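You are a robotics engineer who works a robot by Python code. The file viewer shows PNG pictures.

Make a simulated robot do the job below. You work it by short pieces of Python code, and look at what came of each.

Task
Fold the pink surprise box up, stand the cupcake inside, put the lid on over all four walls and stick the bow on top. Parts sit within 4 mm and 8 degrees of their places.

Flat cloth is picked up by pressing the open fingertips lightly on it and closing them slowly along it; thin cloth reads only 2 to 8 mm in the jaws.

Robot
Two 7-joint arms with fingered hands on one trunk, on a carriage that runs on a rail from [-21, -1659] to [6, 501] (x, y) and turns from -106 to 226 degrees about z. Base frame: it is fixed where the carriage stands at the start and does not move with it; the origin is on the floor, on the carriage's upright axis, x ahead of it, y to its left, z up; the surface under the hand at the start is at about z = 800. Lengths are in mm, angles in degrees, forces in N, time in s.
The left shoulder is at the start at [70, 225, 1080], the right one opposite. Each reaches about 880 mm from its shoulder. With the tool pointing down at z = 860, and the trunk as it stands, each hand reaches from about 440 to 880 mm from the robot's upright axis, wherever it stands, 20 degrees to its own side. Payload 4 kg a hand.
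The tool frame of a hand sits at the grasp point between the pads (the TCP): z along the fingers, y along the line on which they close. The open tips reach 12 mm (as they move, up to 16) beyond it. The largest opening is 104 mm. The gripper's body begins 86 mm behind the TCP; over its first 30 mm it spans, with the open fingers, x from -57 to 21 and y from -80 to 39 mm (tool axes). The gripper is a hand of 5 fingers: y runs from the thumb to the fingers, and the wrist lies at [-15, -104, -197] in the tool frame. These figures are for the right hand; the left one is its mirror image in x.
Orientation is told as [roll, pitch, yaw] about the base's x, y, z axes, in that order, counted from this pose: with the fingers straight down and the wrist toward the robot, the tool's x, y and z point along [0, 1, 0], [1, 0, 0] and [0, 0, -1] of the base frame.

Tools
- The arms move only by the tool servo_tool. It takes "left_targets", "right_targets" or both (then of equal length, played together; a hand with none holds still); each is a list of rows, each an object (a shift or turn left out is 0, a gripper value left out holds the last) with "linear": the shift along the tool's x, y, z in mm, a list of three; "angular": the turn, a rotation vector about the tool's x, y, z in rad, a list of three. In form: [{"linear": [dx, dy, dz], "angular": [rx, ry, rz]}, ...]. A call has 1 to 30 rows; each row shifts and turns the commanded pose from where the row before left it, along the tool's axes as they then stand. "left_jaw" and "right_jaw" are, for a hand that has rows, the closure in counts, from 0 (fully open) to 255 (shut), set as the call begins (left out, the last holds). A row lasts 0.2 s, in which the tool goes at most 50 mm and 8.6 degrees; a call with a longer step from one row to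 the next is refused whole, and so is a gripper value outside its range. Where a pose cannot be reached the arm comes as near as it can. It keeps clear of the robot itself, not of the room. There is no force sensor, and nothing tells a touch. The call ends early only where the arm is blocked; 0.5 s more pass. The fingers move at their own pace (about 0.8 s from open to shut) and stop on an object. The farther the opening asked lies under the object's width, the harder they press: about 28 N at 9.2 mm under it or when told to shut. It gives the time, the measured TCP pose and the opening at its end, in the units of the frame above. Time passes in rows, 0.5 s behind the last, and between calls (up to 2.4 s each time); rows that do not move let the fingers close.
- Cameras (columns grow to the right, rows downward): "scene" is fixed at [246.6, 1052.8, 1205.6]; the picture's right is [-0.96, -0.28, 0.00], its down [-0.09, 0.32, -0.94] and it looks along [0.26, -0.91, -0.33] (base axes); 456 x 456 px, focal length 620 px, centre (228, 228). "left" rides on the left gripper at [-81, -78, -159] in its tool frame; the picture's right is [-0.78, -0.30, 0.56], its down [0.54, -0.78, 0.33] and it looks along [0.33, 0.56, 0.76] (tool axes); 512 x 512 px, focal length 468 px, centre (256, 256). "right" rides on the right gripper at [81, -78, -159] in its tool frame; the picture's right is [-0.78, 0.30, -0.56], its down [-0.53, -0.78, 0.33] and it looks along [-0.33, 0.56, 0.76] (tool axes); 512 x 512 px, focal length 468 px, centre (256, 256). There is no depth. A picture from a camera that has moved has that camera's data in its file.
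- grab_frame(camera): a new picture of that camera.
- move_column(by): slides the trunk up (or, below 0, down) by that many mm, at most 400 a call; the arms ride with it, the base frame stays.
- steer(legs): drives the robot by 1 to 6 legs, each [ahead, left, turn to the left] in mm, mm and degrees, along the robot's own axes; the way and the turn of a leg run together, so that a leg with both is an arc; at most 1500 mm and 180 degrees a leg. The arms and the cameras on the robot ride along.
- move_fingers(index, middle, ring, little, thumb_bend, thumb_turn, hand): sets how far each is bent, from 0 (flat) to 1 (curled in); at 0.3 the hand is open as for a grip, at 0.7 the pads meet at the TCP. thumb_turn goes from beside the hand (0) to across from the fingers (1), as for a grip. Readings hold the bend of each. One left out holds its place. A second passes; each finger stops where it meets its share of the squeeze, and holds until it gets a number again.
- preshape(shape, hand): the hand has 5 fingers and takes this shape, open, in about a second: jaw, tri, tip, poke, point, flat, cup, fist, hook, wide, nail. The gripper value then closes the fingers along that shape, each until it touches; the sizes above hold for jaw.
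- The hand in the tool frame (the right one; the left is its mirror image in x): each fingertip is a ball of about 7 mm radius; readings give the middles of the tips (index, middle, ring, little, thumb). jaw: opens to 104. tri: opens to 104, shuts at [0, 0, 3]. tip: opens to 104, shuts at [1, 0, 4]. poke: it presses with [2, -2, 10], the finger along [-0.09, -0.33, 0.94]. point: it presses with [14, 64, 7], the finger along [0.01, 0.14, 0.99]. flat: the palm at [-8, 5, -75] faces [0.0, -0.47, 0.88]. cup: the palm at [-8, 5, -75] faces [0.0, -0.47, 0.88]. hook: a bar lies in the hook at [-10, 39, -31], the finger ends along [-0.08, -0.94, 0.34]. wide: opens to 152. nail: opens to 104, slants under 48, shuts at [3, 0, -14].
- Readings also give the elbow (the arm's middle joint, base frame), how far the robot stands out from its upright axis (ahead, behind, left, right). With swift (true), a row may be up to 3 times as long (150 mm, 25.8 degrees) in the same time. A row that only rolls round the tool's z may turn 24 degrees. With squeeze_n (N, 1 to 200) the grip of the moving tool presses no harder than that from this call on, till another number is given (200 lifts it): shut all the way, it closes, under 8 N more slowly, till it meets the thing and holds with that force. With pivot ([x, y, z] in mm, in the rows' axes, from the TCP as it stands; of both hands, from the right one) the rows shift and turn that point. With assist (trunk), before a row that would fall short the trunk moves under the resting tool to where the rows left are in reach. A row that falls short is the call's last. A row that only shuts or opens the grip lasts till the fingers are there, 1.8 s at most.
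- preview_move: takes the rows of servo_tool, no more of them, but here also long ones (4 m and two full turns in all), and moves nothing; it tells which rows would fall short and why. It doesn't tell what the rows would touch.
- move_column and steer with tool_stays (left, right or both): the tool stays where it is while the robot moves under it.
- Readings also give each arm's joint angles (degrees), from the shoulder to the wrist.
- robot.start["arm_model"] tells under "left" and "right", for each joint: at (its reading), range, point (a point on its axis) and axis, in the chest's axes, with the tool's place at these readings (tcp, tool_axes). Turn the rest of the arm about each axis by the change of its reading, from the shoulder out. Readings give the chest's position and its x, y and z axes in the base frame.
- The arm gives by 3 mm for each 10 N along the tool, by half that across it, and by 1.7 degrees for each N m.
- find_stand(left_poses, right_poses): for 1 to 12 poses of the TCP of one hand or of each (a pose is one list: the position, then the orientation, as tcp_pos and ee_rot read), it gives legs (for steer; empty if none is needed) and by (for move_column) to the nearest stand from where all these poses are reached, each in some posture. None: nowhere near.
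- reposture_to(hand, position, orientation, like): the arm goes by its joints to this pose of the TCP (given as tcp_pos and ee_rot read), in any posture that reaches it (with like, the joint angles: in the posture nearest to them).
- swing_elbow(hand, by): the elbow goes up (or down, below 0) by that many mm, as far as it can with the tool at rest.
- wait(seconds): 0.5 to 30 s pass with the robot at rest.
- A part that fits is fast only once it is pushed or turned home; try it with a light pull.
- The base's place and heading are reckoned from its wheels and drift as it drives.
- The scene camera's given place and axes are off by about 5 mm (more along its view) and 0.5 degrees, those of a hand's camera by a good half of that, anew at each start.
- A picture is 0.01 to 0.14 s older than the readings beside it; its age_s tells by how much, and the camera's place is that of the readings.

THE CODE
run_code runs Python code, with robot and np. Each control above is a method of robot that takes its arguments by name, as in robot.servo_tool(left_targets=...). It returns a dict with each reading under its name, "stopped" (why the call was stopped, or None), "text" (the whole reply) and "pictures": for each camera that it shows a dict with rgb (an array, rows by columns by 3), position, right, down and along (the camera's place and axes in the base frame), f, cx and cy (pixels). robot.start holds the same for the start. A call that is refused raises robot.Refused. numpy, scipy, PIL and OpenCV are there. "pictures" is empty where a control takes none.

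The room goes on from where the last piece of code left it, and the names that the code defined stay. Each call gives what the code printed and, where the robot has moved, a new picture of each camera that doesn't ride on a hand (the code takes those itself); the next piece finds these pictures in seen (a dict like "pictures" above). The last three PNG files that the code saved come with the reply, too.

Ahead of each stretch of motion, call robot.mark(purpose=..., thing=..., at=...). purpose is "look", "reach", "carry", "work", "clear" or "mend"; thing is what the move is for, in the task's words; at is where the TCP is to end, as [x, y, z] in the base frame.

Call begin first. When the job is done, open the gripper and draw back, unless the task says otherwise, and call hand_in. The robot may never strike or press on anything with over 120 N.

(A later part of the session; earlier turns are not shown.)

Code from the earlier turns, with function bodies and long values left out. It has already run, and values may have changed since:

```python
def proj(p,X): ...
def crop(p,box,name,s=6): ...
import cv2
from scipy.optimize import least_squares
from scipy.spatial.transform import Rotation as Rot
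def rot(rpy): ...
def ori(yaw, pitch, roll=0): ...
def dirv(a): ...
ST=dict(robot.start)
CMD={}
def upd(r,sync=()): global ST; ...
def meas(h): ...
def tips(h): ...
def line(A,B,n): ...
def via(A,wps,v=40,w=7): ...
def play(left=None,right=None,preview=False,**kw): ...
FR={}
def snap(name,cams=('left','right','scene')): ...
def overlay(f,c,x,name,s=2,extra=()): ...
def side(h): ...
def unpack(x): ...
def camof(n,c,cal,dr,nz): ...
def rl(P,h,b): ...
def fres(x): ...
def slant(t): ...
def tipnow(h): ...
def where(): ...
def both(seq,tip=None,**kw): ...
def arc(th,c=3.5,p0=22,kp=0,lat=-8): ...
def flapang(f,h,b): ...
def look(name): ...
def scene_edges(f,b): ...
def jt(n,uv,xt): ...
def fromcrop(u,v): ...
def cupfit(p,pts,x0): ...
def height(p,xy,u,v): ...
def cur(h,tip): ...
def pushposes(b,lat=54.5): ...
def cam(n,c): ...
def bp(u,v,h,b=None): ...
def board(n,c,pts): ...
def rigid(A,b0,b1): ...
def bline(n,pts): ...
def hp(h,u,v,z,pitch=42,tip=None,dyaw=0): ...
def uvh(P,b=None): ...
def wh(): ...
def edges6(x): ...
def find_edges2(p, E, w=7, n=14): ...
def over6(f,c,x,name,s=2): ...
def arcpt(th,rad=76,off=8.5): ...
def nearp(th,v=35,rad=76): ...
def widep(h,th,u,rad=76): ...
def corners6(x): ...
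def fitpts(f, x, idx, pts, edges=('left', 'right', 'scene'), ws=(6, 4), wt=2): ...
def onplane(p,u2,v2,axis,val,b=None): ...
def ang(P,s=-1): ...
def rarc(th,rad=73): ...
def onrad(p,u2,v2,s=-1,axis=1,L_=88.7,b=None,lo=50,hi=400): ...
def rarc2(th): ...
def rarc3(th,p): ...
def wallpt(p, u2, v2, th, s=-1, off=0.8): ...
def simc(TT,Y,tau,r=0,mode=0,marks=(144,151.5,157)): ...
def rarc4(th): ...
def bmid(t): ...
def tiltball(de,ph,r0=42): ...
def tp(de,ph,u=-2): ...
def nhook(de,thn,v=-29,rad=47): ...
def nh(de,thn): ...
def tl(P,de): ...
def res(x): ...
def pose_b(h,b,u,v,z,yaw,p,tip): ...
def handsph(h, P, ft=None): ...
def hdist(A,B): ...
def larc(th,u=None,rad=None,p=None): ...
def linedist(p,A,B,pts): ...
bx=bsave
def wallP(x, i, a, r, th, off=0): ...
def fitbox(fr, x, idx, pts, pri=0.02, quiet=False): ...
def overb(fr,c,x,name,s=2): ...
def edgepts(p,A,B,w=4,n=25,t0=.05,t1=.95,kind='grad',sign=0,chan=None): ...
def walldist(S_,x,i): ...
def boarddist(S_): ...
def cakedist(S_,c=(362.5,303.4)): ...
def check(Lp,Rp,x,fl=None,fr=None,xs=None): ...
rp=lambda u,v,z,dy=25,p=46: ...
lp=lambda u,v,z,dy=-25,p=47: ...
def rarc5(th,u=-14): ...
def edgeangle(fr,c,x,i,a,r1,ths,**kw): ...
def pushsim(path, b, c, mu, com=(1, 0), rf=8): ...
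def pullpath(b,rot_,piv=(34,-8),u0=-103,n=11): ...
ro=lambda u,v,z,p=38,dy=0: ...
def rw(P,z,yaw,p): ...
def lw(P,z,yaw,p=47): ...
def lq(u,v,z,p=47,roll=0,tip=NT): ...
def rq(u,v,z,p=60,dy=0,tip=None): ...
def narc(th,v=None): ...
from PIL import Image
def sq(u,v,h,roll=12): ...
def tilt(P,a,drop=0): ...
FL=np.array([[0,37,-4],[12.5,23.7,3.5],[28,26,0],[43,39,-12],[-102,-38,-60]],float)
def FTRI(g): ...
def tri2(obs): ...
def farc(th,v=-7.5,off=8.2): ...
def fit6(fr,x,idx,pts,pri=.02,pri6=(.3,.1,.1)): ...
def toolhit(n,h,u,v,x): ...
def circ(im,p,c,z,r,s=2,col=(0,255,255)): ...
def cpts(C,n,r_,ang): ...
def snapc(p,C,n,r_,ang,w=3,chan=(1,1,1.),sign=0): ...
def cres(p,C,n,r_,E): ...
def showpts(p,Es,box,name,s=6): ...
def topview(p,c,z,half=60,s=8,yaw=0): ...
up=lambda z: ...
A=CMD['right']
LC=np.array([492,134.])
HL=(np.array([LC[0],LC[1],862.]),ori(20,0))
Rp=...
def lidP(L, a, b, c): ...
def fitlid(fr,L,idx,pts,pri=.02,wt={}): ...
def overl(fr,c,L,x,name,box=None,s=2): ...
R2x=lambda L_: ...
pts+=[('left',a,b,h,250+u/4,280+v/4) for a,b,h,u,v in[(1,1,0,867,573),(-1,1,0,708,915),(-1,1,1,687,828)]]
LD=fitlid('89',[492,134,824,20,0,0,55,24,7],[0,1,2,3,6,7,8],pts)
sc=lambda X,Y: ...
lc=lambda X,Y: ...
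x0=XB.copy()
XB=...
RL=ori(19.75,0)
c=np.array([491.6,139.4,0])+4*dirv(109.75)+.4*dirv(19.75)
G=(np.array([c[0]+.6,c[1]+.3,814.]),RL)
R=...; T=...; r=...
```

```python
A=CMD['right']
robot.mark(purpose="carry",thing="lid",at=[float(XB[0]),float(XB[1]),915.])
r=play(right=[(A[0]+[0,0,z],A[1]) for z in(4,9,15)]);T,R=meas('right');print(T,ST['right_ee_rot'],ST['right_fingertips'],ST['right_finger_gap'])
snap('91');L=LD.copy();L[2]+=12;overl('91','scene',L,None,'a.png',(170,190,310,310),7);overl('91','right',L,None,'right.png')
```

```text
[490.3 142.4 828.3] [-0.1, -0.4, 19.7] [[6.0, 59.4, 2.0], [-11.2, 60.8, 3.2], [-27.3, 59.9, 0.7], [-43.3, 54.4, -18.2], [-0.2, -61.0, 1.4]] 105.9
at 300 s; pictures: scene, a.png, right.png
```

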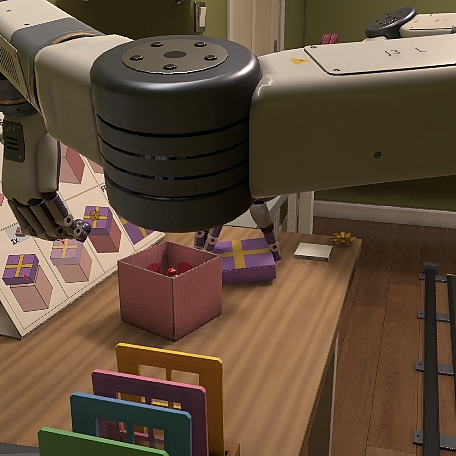

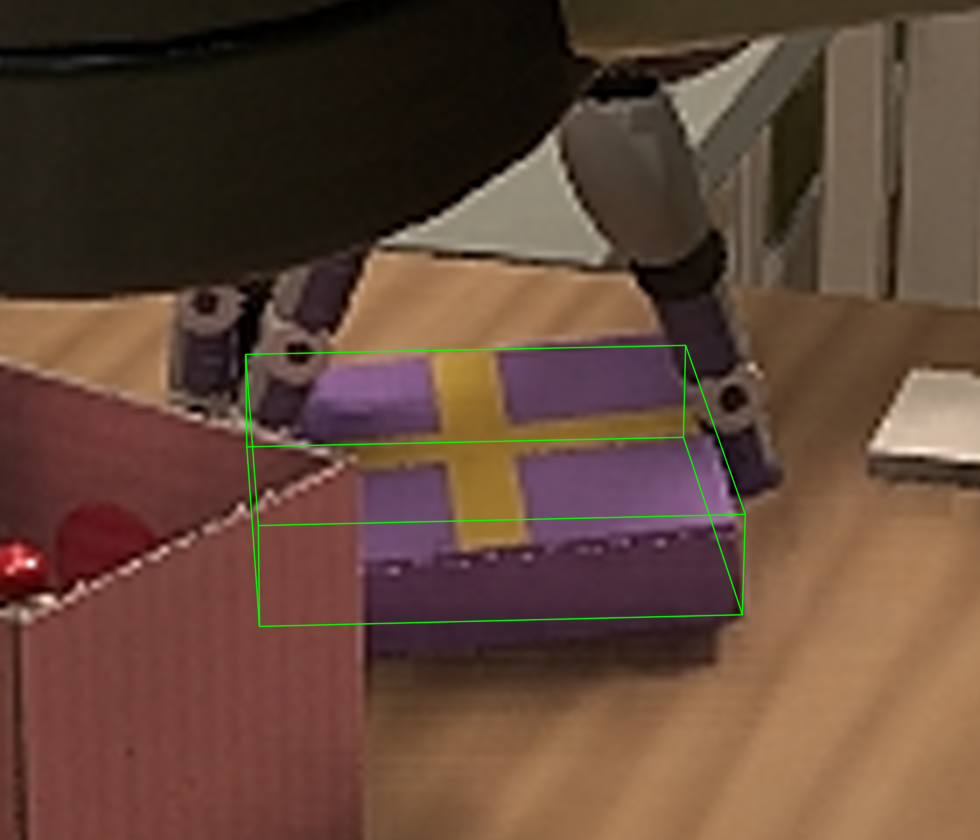

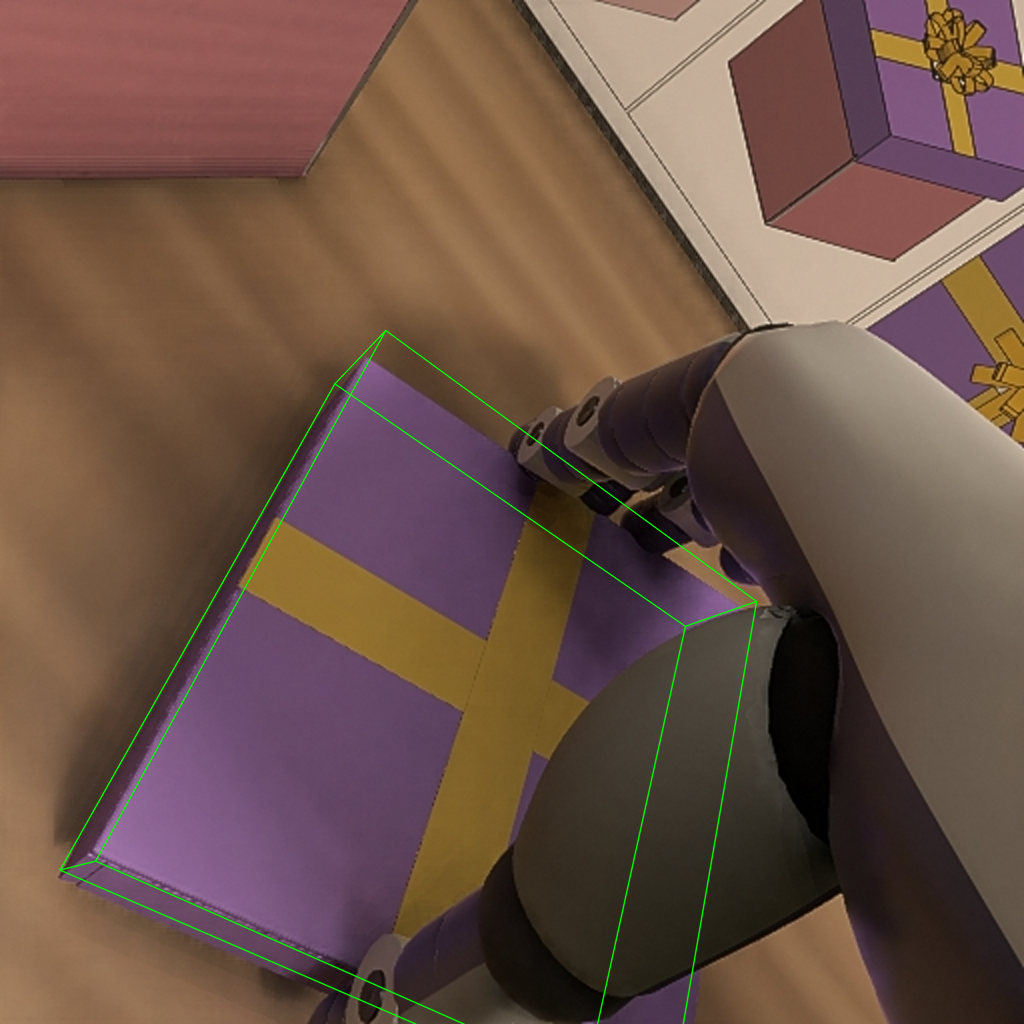

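```python
pts=R2x([(1,1,0,367,359),(-1,1,0,91,858),(.5,1,0,277,518),(-.5,1,0,239,583),(.5,.5,0,486,639),(-.5,.5,0,463,712),(.5,-.5,0,553,679),(-.5,-.5,0,533,751)])
s7=lambda L_:[('scene',a,b,h,170+u/7,190+v/7) for a,b,h,u,v in L_]
pts+=s7([(-1,1,0,733,528),(-1,1,1,738,624),(.5,1,0,458,553),(-.5,1,0,528,547),(.5,-1,0,429,355),(-.5,-1,0,495,350)])
L1=fitlid('91',L,[0,1,2,3,4,5],pts,pri=.005)
print([np.round(lidP(L1,a,b,1),1).tolist() for a,b in((1,1),(1,-1),(-1,-1),(-1,1))])
def lidR(L): return Rot.from_euler('z',L[3],degrees=True).as_matrix()@Rot.from_rotvec(np.radians([L[4],L[5],0])).as_matrix()
print(np.round((tips('right')-L1[:3])@lidR(L1),1))
st=FR['90']['st'];t90=np.array(st['right_tcp_pos'])+np.array(st['right_fingertips'])@rot(st['right_ee_rot']).T;print(np.round((t90-LD[:3])@lidR(LD),1))
overl('91','scene',L1,None,'a.png',(170,190,310,310),7);overl('91','right',L1,None,'right.png');overl('91','left',L1,None,'left.png',(380,380,512,512),7)
```

```text
[492.46 139.57 833.3   19.31  -3.95   4.36  54.62  24.54   8.1 ] [-0.4 -2.1  1.2 -2.8 -0.3  0.2 -0.7  3.1  0.1  0.7 -0.2  0.4 -0.3 -0.1
  0.   0.3  1.  -0.2  0.9 -0.2  0.5 -0.2  0.8 -0.3  0.4 -0.7  0.3 -0.8]
[[524.5, 206.6, 801.0], [560.9, 103.9, 808.5], [458.0, 68.1, 816.8], [421.7, 170.9, 809.3]]
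[[ 58.6  10.1  -1.5]
 [ 60.2  -7.   -3.7]
 [ 59.3 -23.3  -2.3]
 [ 52.4 -40.5  14.9]
 [-61.4   3.4 -11.3]]
[[ 66.5   8.8  -7.9]
 [ 62.3  -8.6 -10.7]
 [ 61.  -24.9  -7.9]
 [ 56.6 -40.8  10.6]
 [-61.7   2.8  -9.8]]
at 300 s; pictures: a.png, right.png, left.png
```

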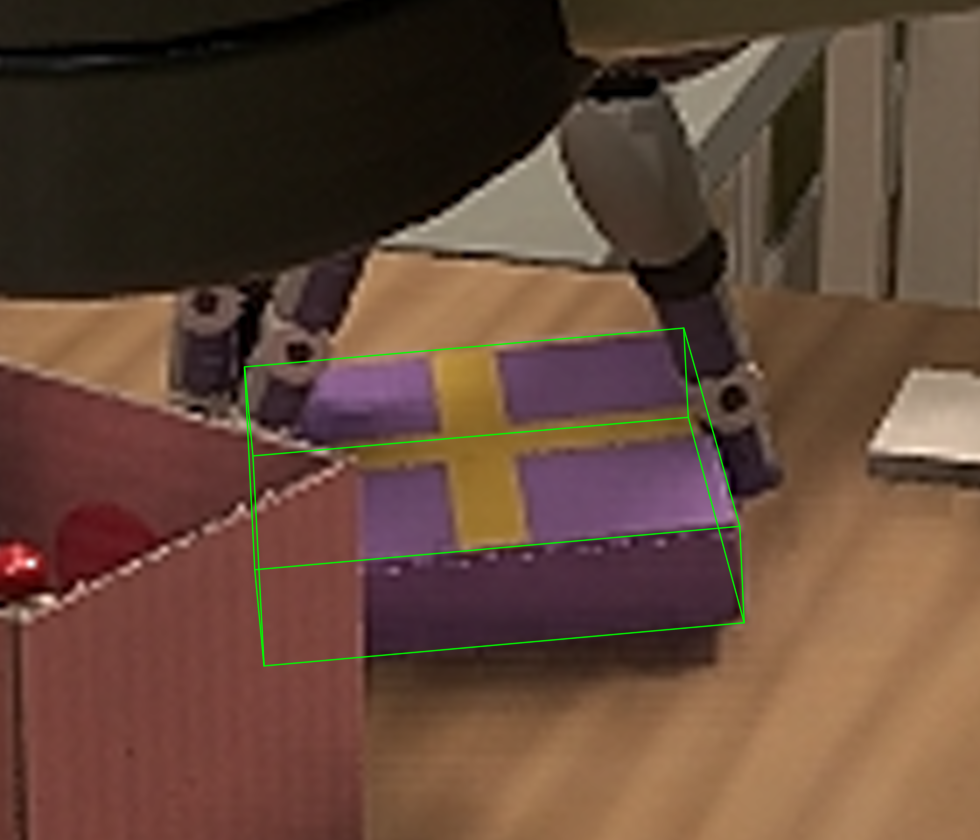

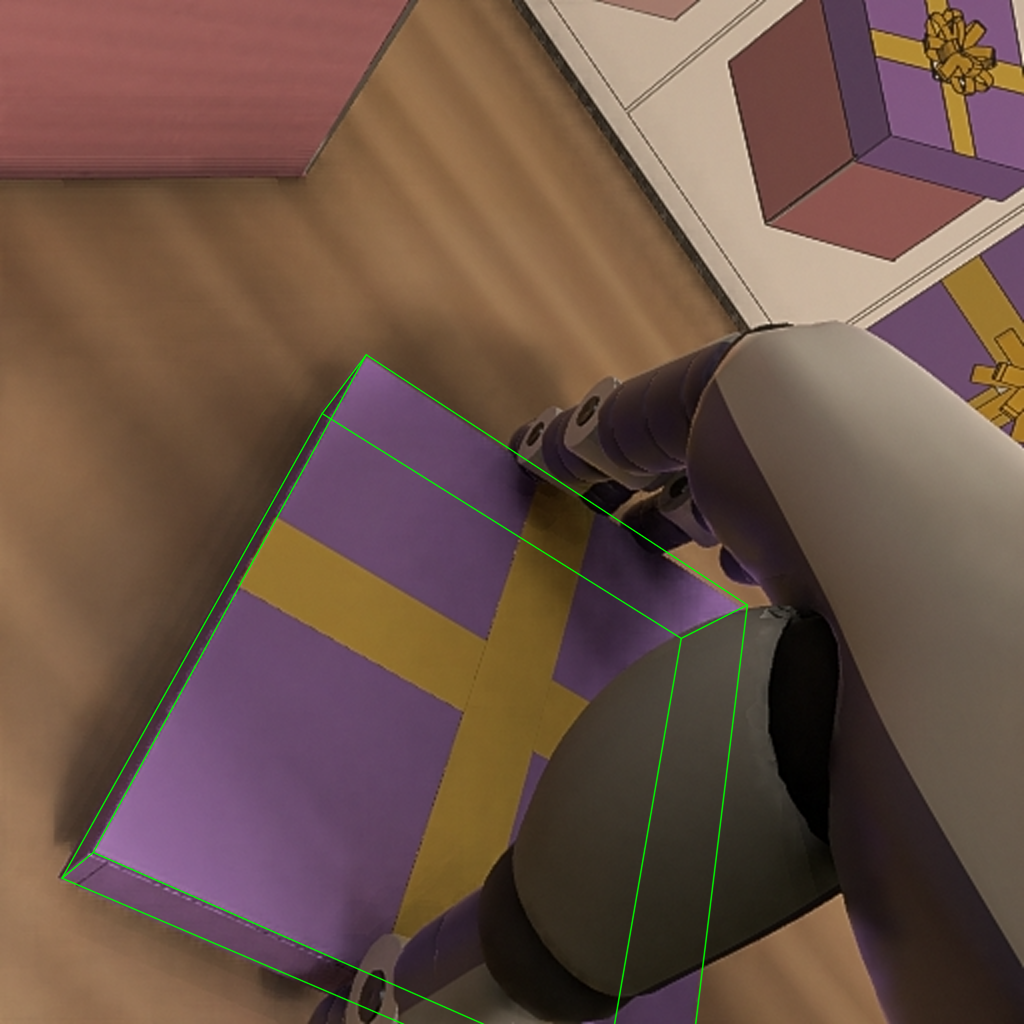

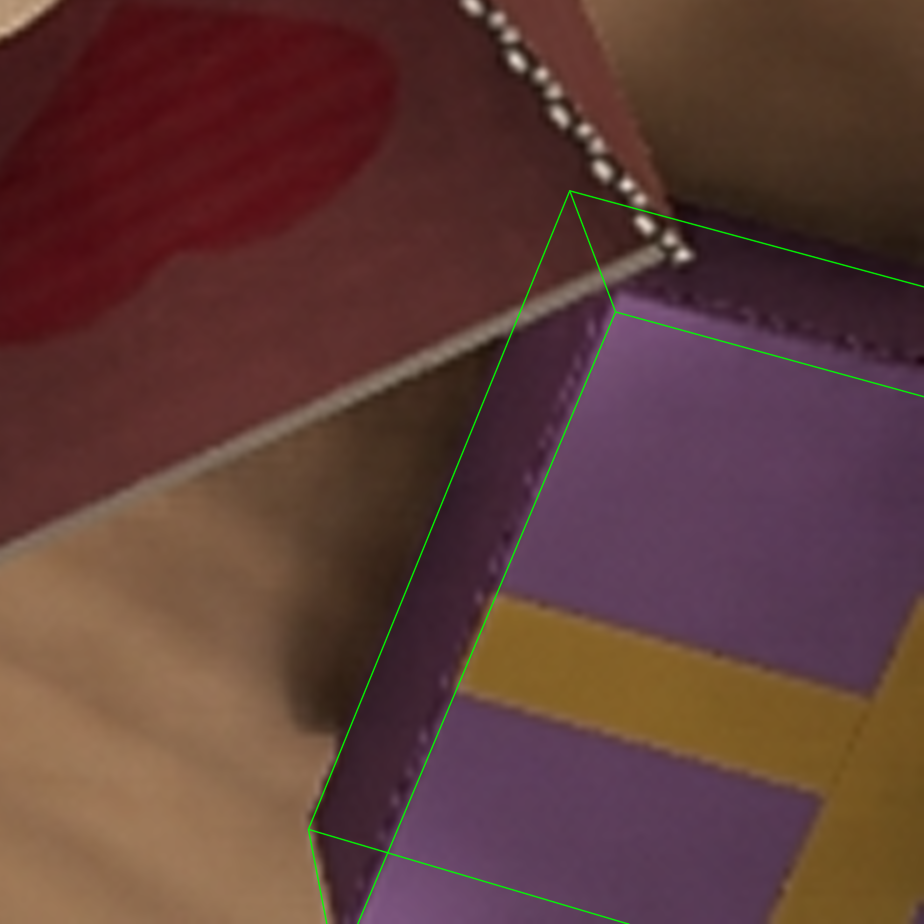

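```python
def lidmove(L,c,yaw,base=None):
    # commanded pose that takes the lid from pose L to level at centre c, yaw
    A=CMD['right'] if base is None else base;Rr=Rot.from_euler('z',yaw,degrees=True).as_matrix()@lidR(L).T
    return (np.array(c,float)+Rr@(A[0]-L[:3]),Rr@A[1])
P=lidmove(L1,L1[:3]+[0,0,12],L1[3])
r=play(right=line(CMD['right'],P,3));T,R=meas('right');print(T,ST['right_ee_rot'],ST['right_fingertips'],ST['right_finger_gap'])
snap('92');L=L1.copy();L[2]+=12;L[4:6]=0;overl('92','scene',L,None,'a.png',(170,190,310,310),7);overl('92','right',L,None,'right.png')
```

```text
[490.7 144.  840.4] [4.0, -4.5, 19.5] [[6.2, 59.3, 3.4], [-10.8, 60.6, 3.0], [-27.0, 59.9, -0.2], [-43.3, 54.4, -18.2], [-0.2, -61.0, 1.4]] 104.9
at 301 s; pictures: scene, a.png, right.png
```

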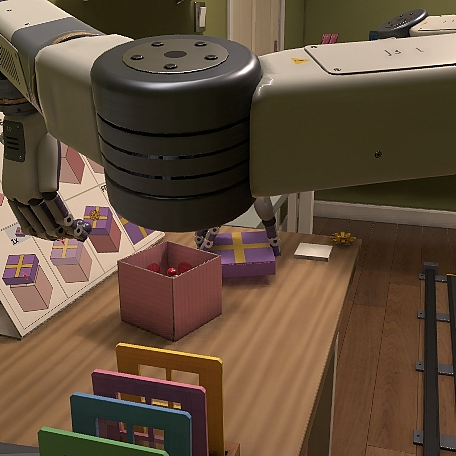

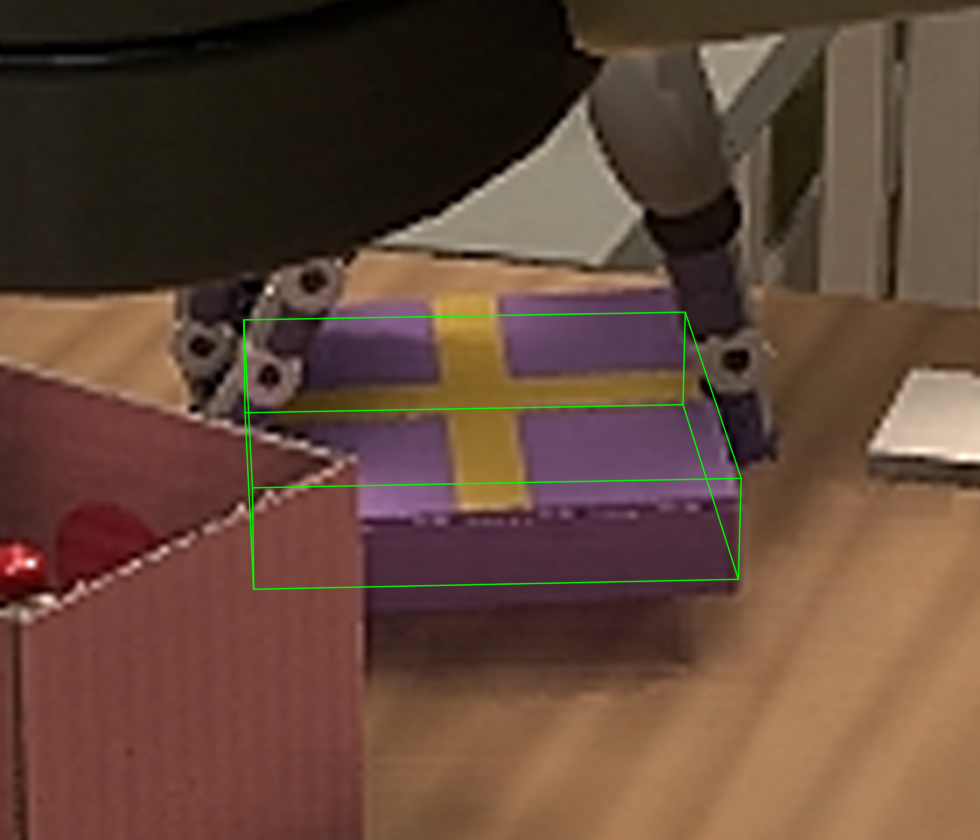

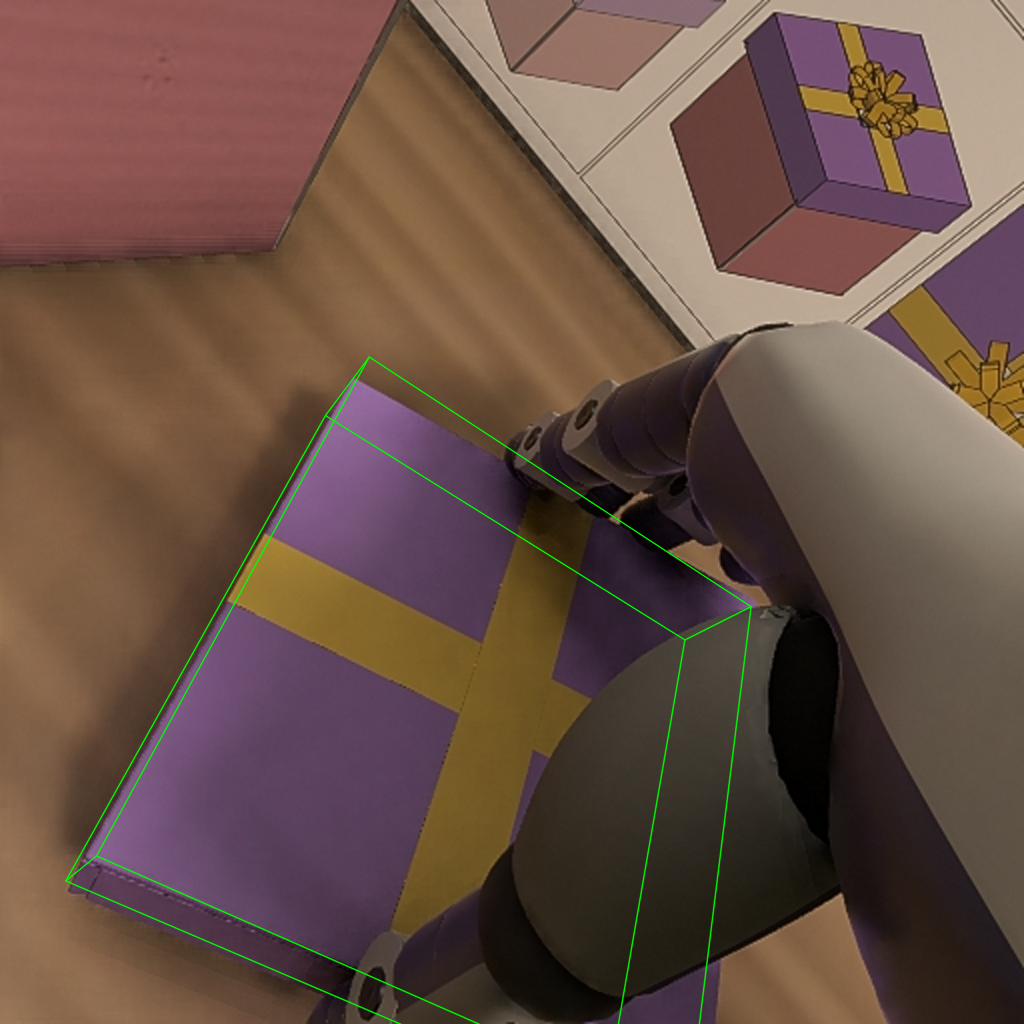

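```python
pts=R2x([(1,1,0,358,379),(-1,1,0,87,863),(.5,1,0,265,534),(-.5,1,0,228,599),(.5,.5,0,481,643),(-.5,.5,0,458,714),(.5,-.5,0,553,678),(-.5,-.5,0,532,750)])
pts+=s7([(-1,1,0,737,500),(-1,1,1,737,594),(.5,1,0,458,512),(-.5,1,0,528,509),(.5,-1,0,430,298),(-.5,-1,0,497,295)])
L2=fitlid('92',L,[0,1,2,3,4,5],pts,pri=.005)
print([np.round(lidP(L2,a,b,1),1).tolist() for a,b in((1,1),(1,-1),(-1,-1),(-1,1))])
print(np.round((tips('right')-L2[:3])@lidR(L2),1))
for k in('87','88','89','90','91','92'): print(k,FR[k]['st']['right_bend'],FR[k]['st']['right_fingertips'])
```

```text
[492.47 140.3  844.49  19.2   -6.09   1.27  54.62  24.54   8.1 ] [-1.9 -1.8 -0.2 -2.3  0.5  0.3 -0.   2.2  0.7  0.2  0.5  0.4 -0.2  0.4
  0.9  0.5  0.4  0.2  0.1  0.4  0.3  0.1  0.6  0.1  0.3  0.2  0.1  0.3]
[[526.5, 206.8, 813.1], [562.3, 104.3, 824.7], [459.1, 68.5, 827.1], [423.3, 171.0, 815.5]]
[[ 58.9  10.9   0.1]
 [ 60.4  -5.9  -2.4]
 [ 59.6 -22.4  -2.1]
 [ 52.5 -41.6  12.1]
 [-60.9   4.8 -11.2]]
87 [0.23, 0.23, 0.21, 0.14, 0.0, 1.0] [[6.1, 72.0, -5.4], [-10.9, 71.7, -4.0], [-26.2, 72.0, -7.7], [-43.3, 69.5, -27.8], [0.1, -72.0, -5.9]]
88 [0.3, 0.32, 0.34, 0.36, 0.33, 0.97] [[6.4, 57.8, 2.7], [-11.2, 55.5, 3.8], [-27.3, 55.7, -0.9], [-43.1, 52.7, -16.4], [0.6, -61.0, 1.5]]
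89 [0.23, 0.23, 0.21, 0.18, 0.0, 1.0] [[6.1, 70.8, -5.0], [-10.8, 72.0, -3.8], [-27.1, 71.9, -8.0], [-42.8, 65.5, -26.0], [0.3, -72.9, -5.5]]
90 [0.25, 0.3, 0.3, 0.34, 0.35, 0.97] [[6.3, 64.0, 0.4], [-11.1, 59.8, 3.2], [-27.4, 58.5, 0.4], [-43.3, 54.4, -18.2], [0.2, -64.2, 0.3]]
91 [0.28, 0.29, 0.3, 0.34, 0.34, 0.97] [[6.0, 59.4, 2.0], [-11.2, 60.8, 3.2], [-27.3, 59.9, 0.7], [-43.3, 54.4, -18.2], [-0.2, -61.0, 1.4]]
92 [0.29, 0.29, 0.3, 0.34, 0.34, 0.97] [[6.2, 59.3, 3.4], [-10.8, 60.6, 3.0], [-27.0, 59.9, -0.2], [-43.3, 54.4, -18.2], [-0.2, -61.0, 1.4]]
at 301 s; pictures: none, as the robot has not moved
```

```python
Lh=L2.copy();Lh[4]=-3;Lh[5]=1.27
P=lidmove(Lh,[L2[0],L2[1],825.3],L2[3])
robot.mark(purpose="mend",thing="lid (set down and grip anew)",at=[float(v) for v in P[0]])
r=play(right=line(CMD['right'],P,4));print(meas('right')[0],ST['right_ee_rot'],CMD['right'][0])
RG=ori(26.2,-2,4);c=np.array([492.2,139.8,0]);o=RG@np.array([-7.5,-.3,0])
G=(np.array([c[0]-o[0]+.8,c[1]-o[1]+.3,817.6]),RG)
r=play(right=[P,P,P]+line(P,G,2),right_jaw=36);T,R=meas('right');print(T,ST['right_ee_rot'],ST['right_fingertips'])
snap('93');L=LD.copy();overl('93','scene',L,None,'a.png',(170,190,310,310),7);overl('93','right',L,None,'right.png')
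print(np.round((tips('right')-LD[:3])@lidR(LD),1))
```

```text
[490.2 142.9 829.7] [6.4, -7.3, 19.4] [491.44 144.15 822.35]
[491.8 145.9 821.4] [3.6, -3.6, 26.0] [[6.2, 72.2, -6.3], [-12.5, 76.8, -5.3], [-26.8, 73.4, -7.3], [-41.9, 65.9, -25.3], [0.5, -72.5, -6.5]]
[[ 72.9  19.7   8.2]
 [ 79.6   1.7   6.3]
 [ 77.7 -13.    7.2]
 [ 71.  -30.   23.7]
 [-70.1  -1.7  -1. ]]
at 305 s; pictures: scene, a.png, right.png
```

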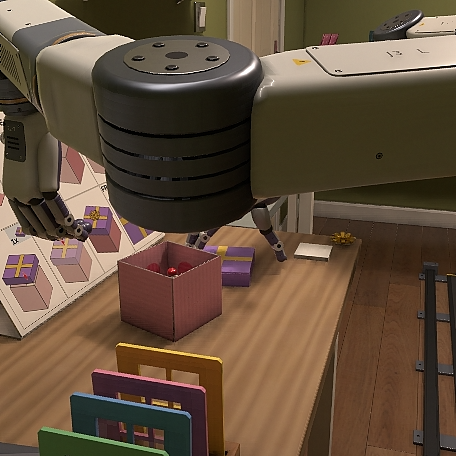

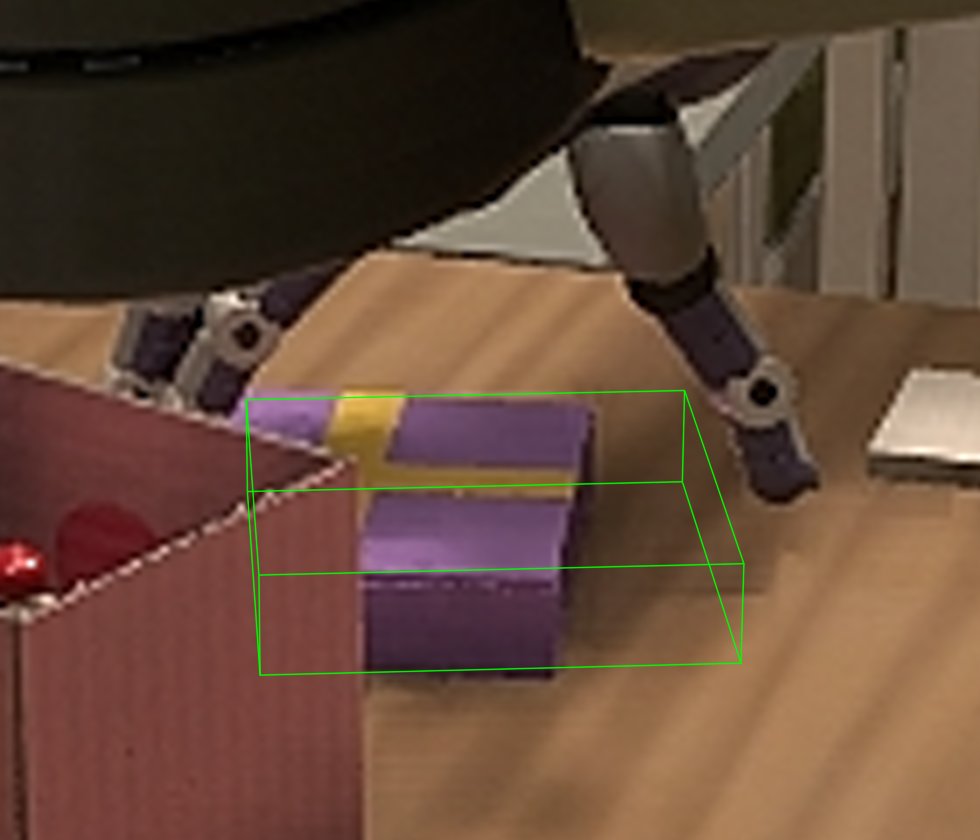

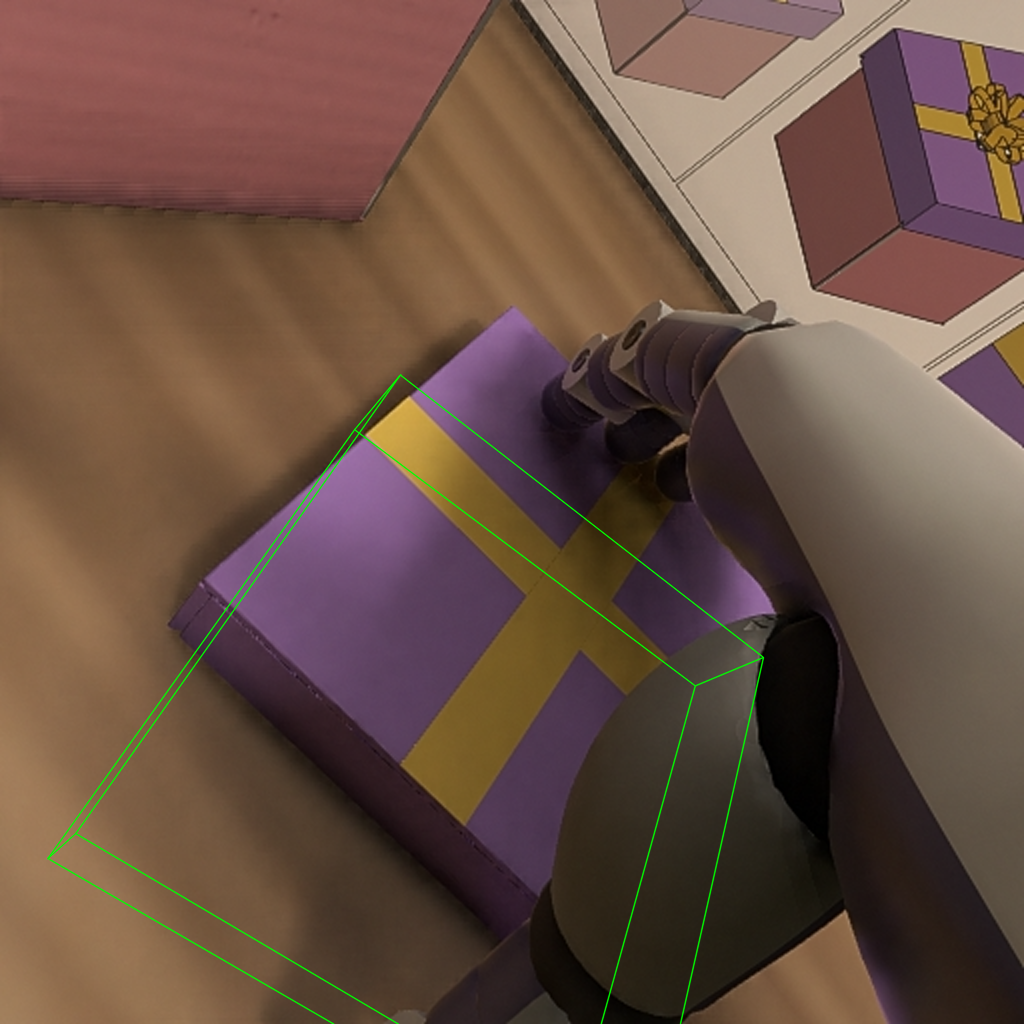

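```python
pts=R2x([(1,1,0,513,306),(-1,1,0,200,581),(-1,1,1,167,627),(.5,1,0,411,396),(-.5,1,0,365,435),(.5,.5,0,561,549),(-.5,.5,0,526,595),(.5,-.5,0,613,603),(-.5,-.5,0,581,650),(-1,.5,0,401,764),(-1,-.5,0,466,825)])
pts+=s7([(-1,1,0,560,582),(-1,1,1,555,680),(-1,-1,0,594,408),(.5,-1,0,342,390),(-.5,-1,0,407,395)])
L3=LD.copy();L3[0]+=30;L3[3]=5
L3f=fitlid('93',L3,[0,1,2,3,4,5],pts,pri=.005)
L3=fitlid('93',L3,[0,1,3],pts,pri=.005)
print(np.round((tips('right')-L3[:3])@lidR(L3),1))
overl('93','scene',L3,None,'a.png',(170,190,310,310),7);overl('93','right',L3,None,'right.png');overl('93','left',L3,XB,'left.png',(260,280,512,512),4)
```

```text
[523.12 148.79 825.34   9.35  -0.54  -0.09  54.62  24.54   8.1 ] [ 0.3 -0.8  1.6 -1.1  0.2 -0.1 -1.2  0.6 -0.4  0.7  0.   0.1 -0.   0.5
 -0.2 -1.1 -0.2  0.  -0.7  0.3 -0.2  1.  -0.8 -0.3 -0.3 -0.1 -0.1 -1.1
 -0.  -0.2 -0.1 -0.4]
[523.61 148.79 824.39   9.49   0.     0.    54.62  24.54   8.1 ] [ 0.  -0.6  2.5 -0.9  0.6 -0.4 -1.1  0.8 -0.1  1.  -0.5  0.4 -0.4  0.8
 -1.  -0.9 -0.9  0.1 -0.5  0.2 -0.4  0.8 -1.  -0.2 -0.5  0.1 -0.4 -0.4
 -0.4  0.6 -0.4  0.3]
[[  35.2   28.3    8.2]
 [  45.    11.8    6.3]
 [  45.8   -3.     7.2]
 [  42.2  -20.9   23.7]
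 [-101.6  -18.2   -1. ]]
at 305 s; pictures: a.png, right.png, left.png
```

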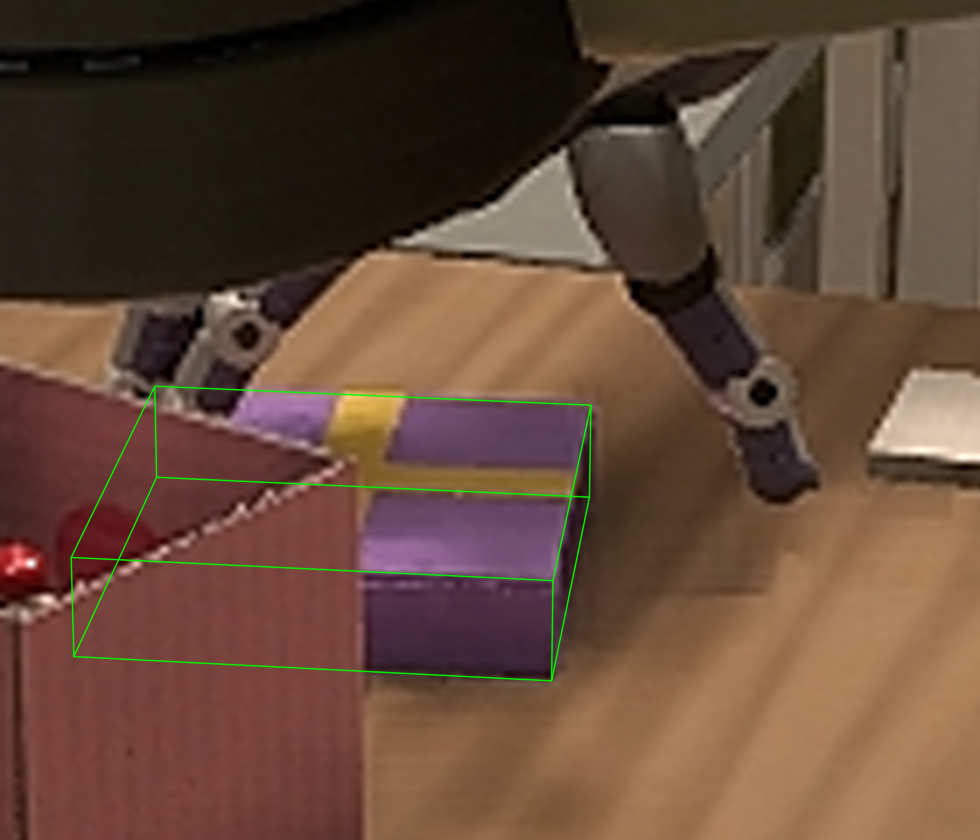

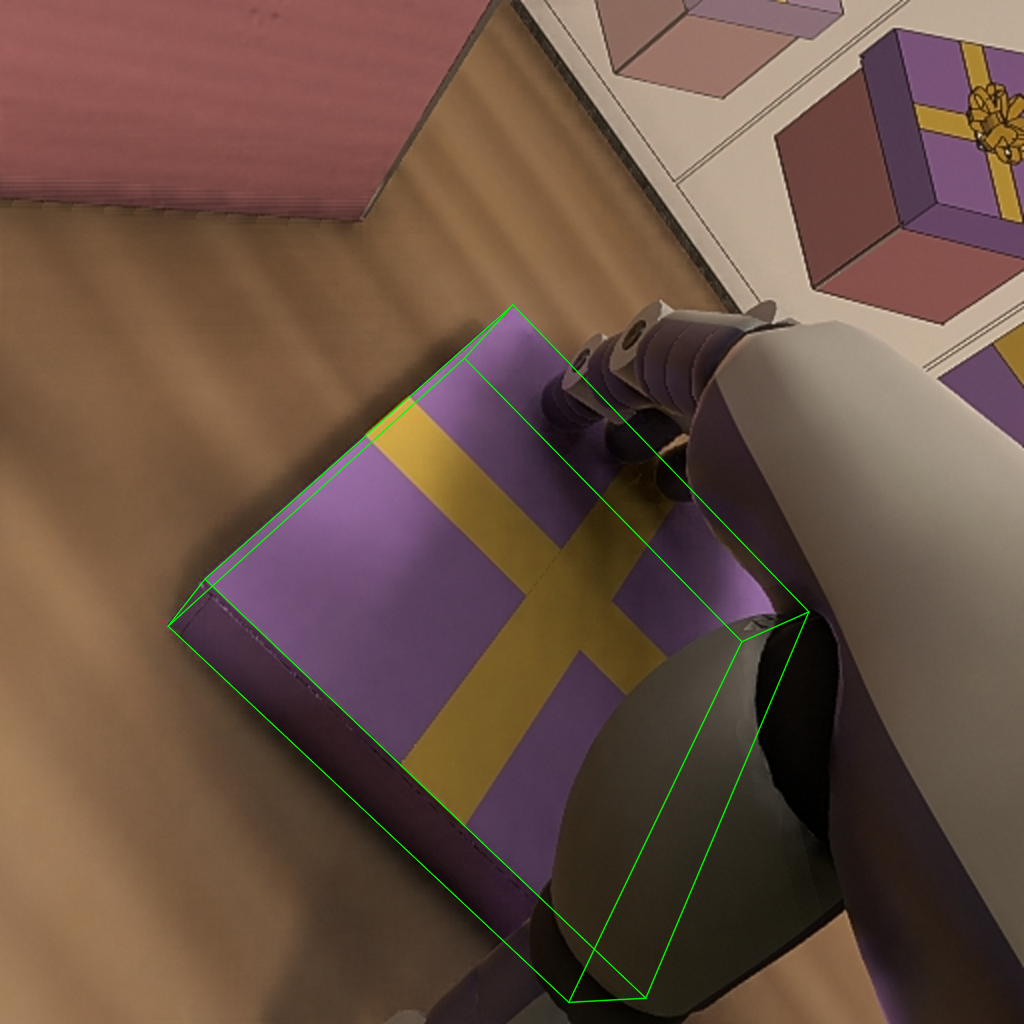

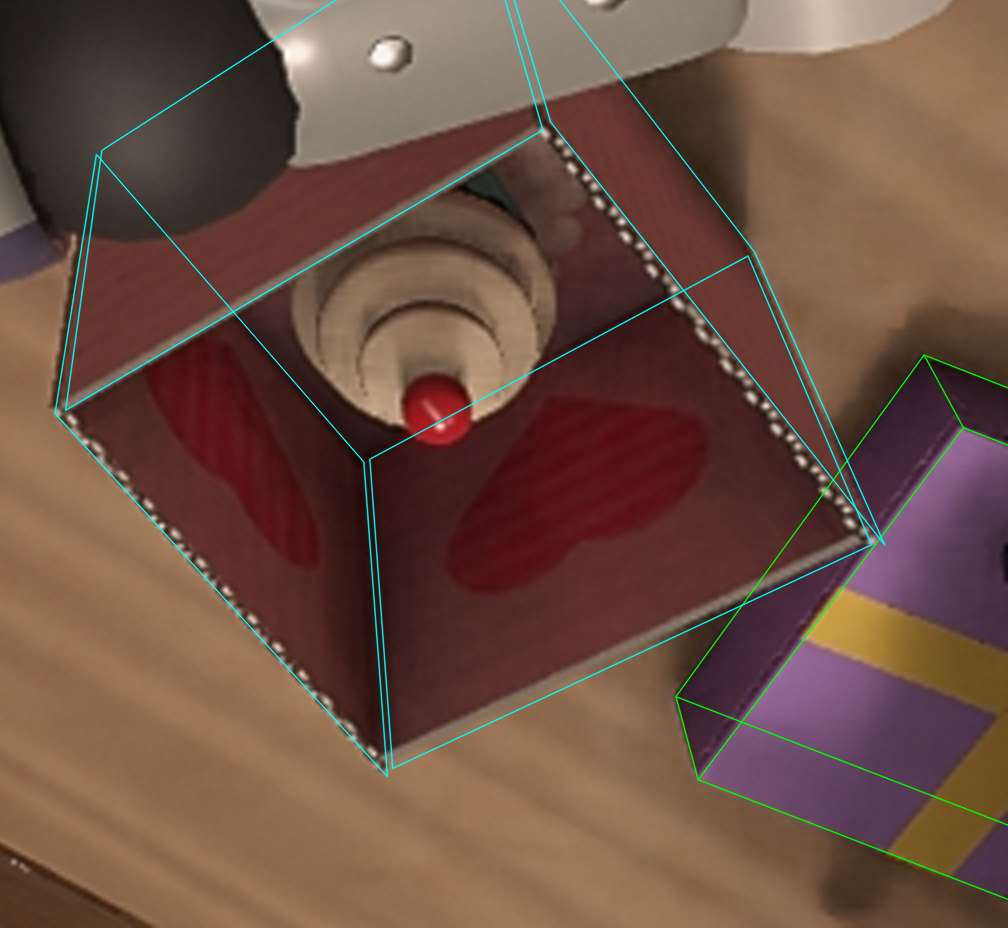

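```python
L3[:2]=[523.4,148.8];L3[3]=9.4
RG=ori(16.4,-1,4);o=RG@np.array([-7.5,-.3,0])
G=(np.array([L3[0]-o[0]+.9,L3[1]-o[1]+.3,816.]),RG);A=CMD['right']
Rp=[(A[0]+[0,0,8],A[1]),(A[0]+[0,0,15],A[1])]+line((A[0]+[0,0,15],A[1]),(G[0]+[0,0,20],RG),2)+[(G[0]+[0,0,z],RG) for z in(12,5,0)]
robot.mark(purpose="mend",thing="lid (grip anew)",at=[float(v) for v in G[0]])
r=play(right=Rp);T,R=meas('right');print(T,ST['right_ee_rot'],G[0],ST['right_fingertips'])
snap('94');overl('94','scene',L3,None,'a.png',(170,190,310,310),7);overl('94','right',L3,None,'right.png')
print(np.round((tips('right')-L3[:3])@lidR(L3),1))
```

```text
[521.9 156.  816. ] [4.1, -0.9, 16.2] [522.47 156.36 816.  ] [[6.2, 72.2, -6.3], [-11.2, 72.2, -3.9], [-26.8, 73.4, -7.3], [-43.3, 67.0, -26.2], [0.5, -72.5, -6.5]]
[[ 70.6  21.6  -0.5]
 [ 72.7   4.5  -4.2]
 [ 75.7 -11.   -1.9]
 [ 71.2 -29.5  15.7]
 [-72.4  -1.2  -3. ]]
at 307 s; pictures: scene, a.png, right.png
```

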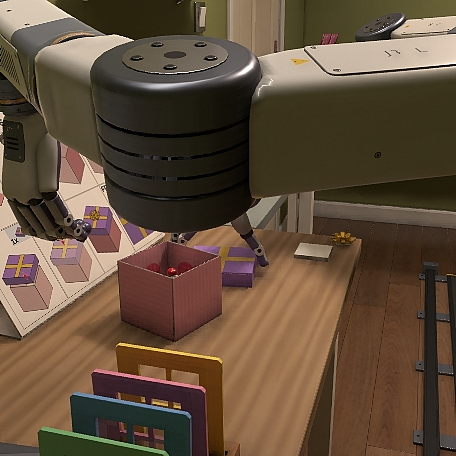

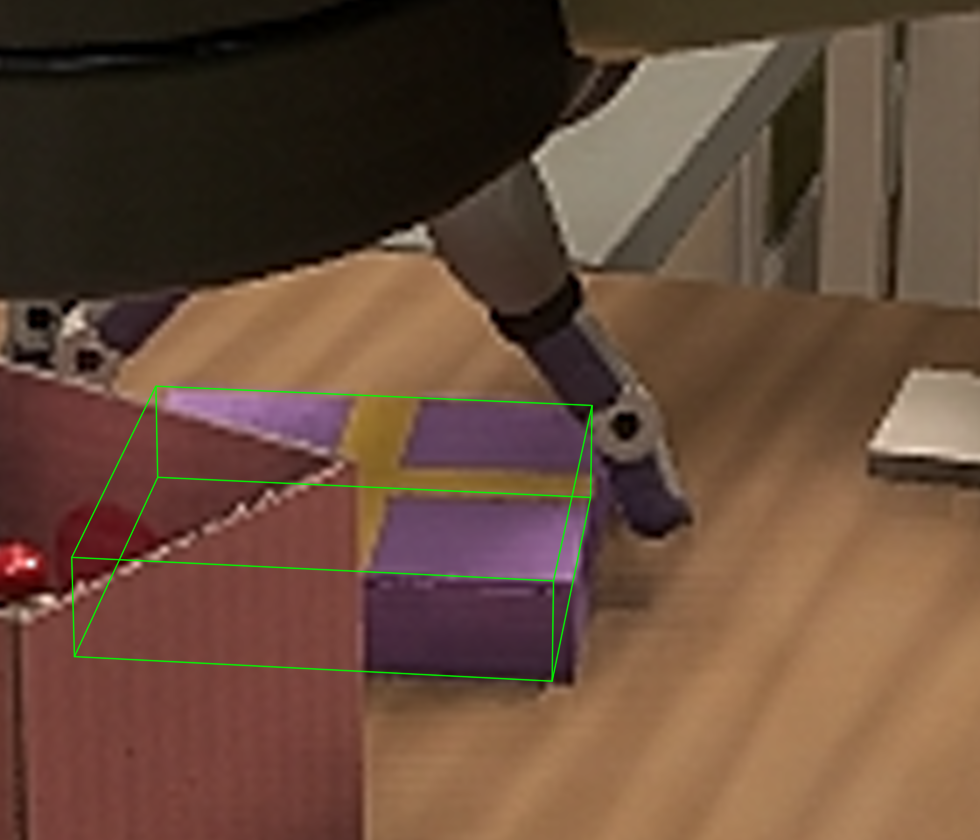

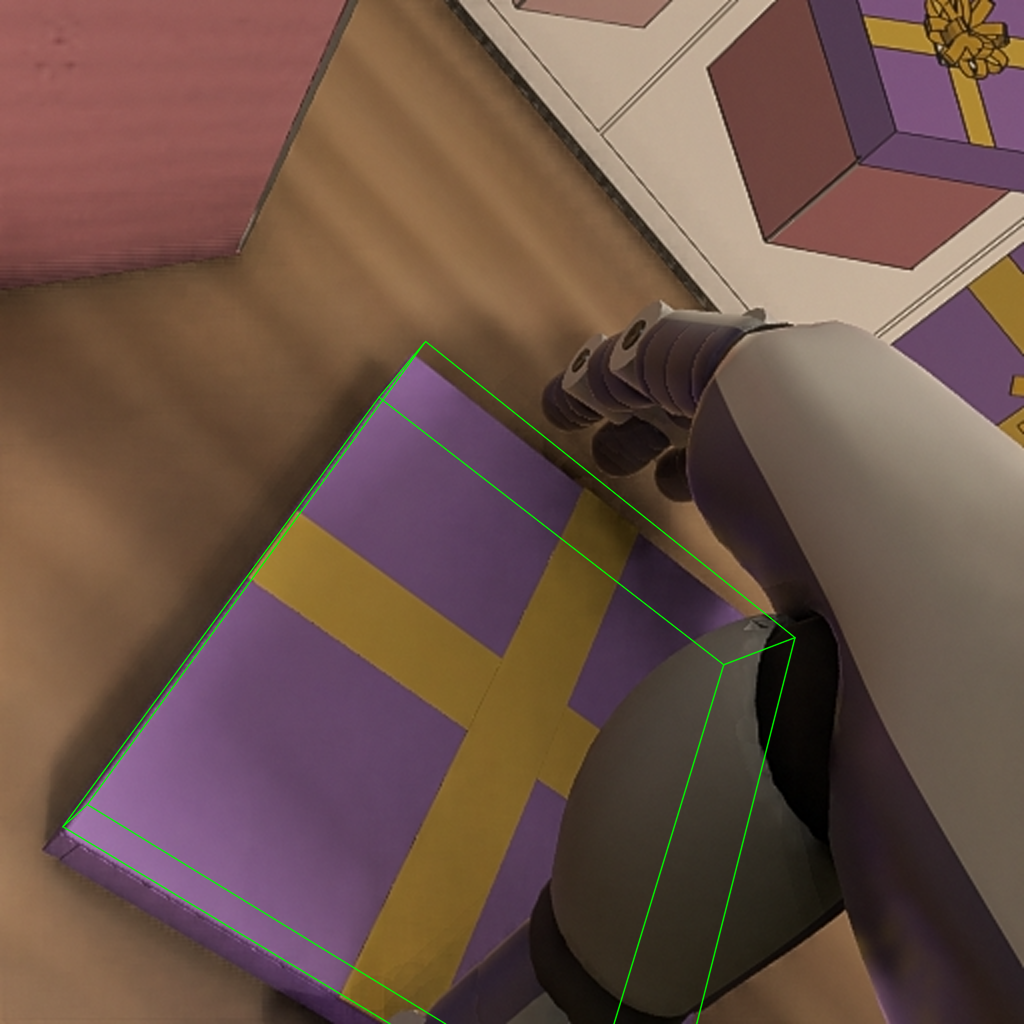

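```python
pts=R2x([(1,1,0,416,356),(-1,1,0,63,831),(-1,1,1,43,850),(.5,1,0,297,511),(-.5,1,0,249,577),(.5,.5,0,502,656),(-.5,.5,0,468,729),(.5,-.5,0,568,706),(-.5,-.5,0,537,779),(1,.5,0,584,488),(1,-.5,0,637,531),(-1,.5,0,340,997)])
pts+=s7([(-1,1,0,577,583),(-1,1,1,574,683),(.5,-1,0,355,394),(-.5,-1,0,417,398)])
L4=fitlid('94',L3,[0,1,3],pts,pri=.005)
d=L4[:3]-L3[:3];G=(CMD['right'][0]+[d[0],d[1],0],CMD['right'][1])
r=play(right=[G],squeeze_n=10)
r=robot.move_fingers(middle=.42,ring=.42,thumb_bend=.45,thumb_turn=.97,hand='right');upd(r);print(r['text'][:300]);print(meas('right')[0],ST['right_ee_rot'],ST['right_fingertips'],ST['right_bend'])
print(np.round((tips('right')-L4[:3])@lidR(L4),1))
snap('95');overl('95','scene',L4,None,'a.png',(170,190,310,310),7);overl('95','right',L4,None,'right.png')
```

```text
[519.12 148.63 824.39   9.52   0.     0.    54.62  24.54   8.1 ] [-1.  -2.   0.6  0.1 -0.4  0.2  0.8 -0.4 -0.1  0.7  0.1  0.9 -0.5  0.8
 -0.1 -0.3  0.1  0.2  0.1 -0.4  1.4  0.1 -0.4 -0.5 -0.6 -0.1 -0.4 -0.
  0.2  0.3  0.6  0.1]
time_s: 308.6
left_tcp_pos: [606.4, 435.0, 996.1]
left_ee_rot: [0.3, 49.9, 68.4]
left_finger_gap: 123.8
left_shape: fingers
left_bend: [0.49, 0.57, 0.56, 0.47, 0.34, 0.15]
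left_fingertips: [[-1.7, 38.1, -3.8], [11.3, 24.1, 4.1], [27.7, 24.5, 0.3], [42.9, 39.0, -12.1], [-102.2, -38.2, -60.0]]
left_jo
[518.8 156.  814.9] [4.1, -1.0, 16.2] [[6.2, 72.2, -6.3], [-10.9, 58.1, 1.6], [-27.7, 54.8, -2.6], [-43.2, 67.3, -27.9], [2.5, -66.3, -1.1]] [0.22, 0.31, 0.34, 0.16, 0.13, 0.96]
[[ 71.8  21.4  -1.5]
 [ 59.9   3.4 -10.8]
 [ 58.5 -13.9  -7.9]
 [ 72.5 -29.7  16.4]
 [-65.2   2.   -9.4]]
at 309 s; pictures: scene, a.png, right.png
```

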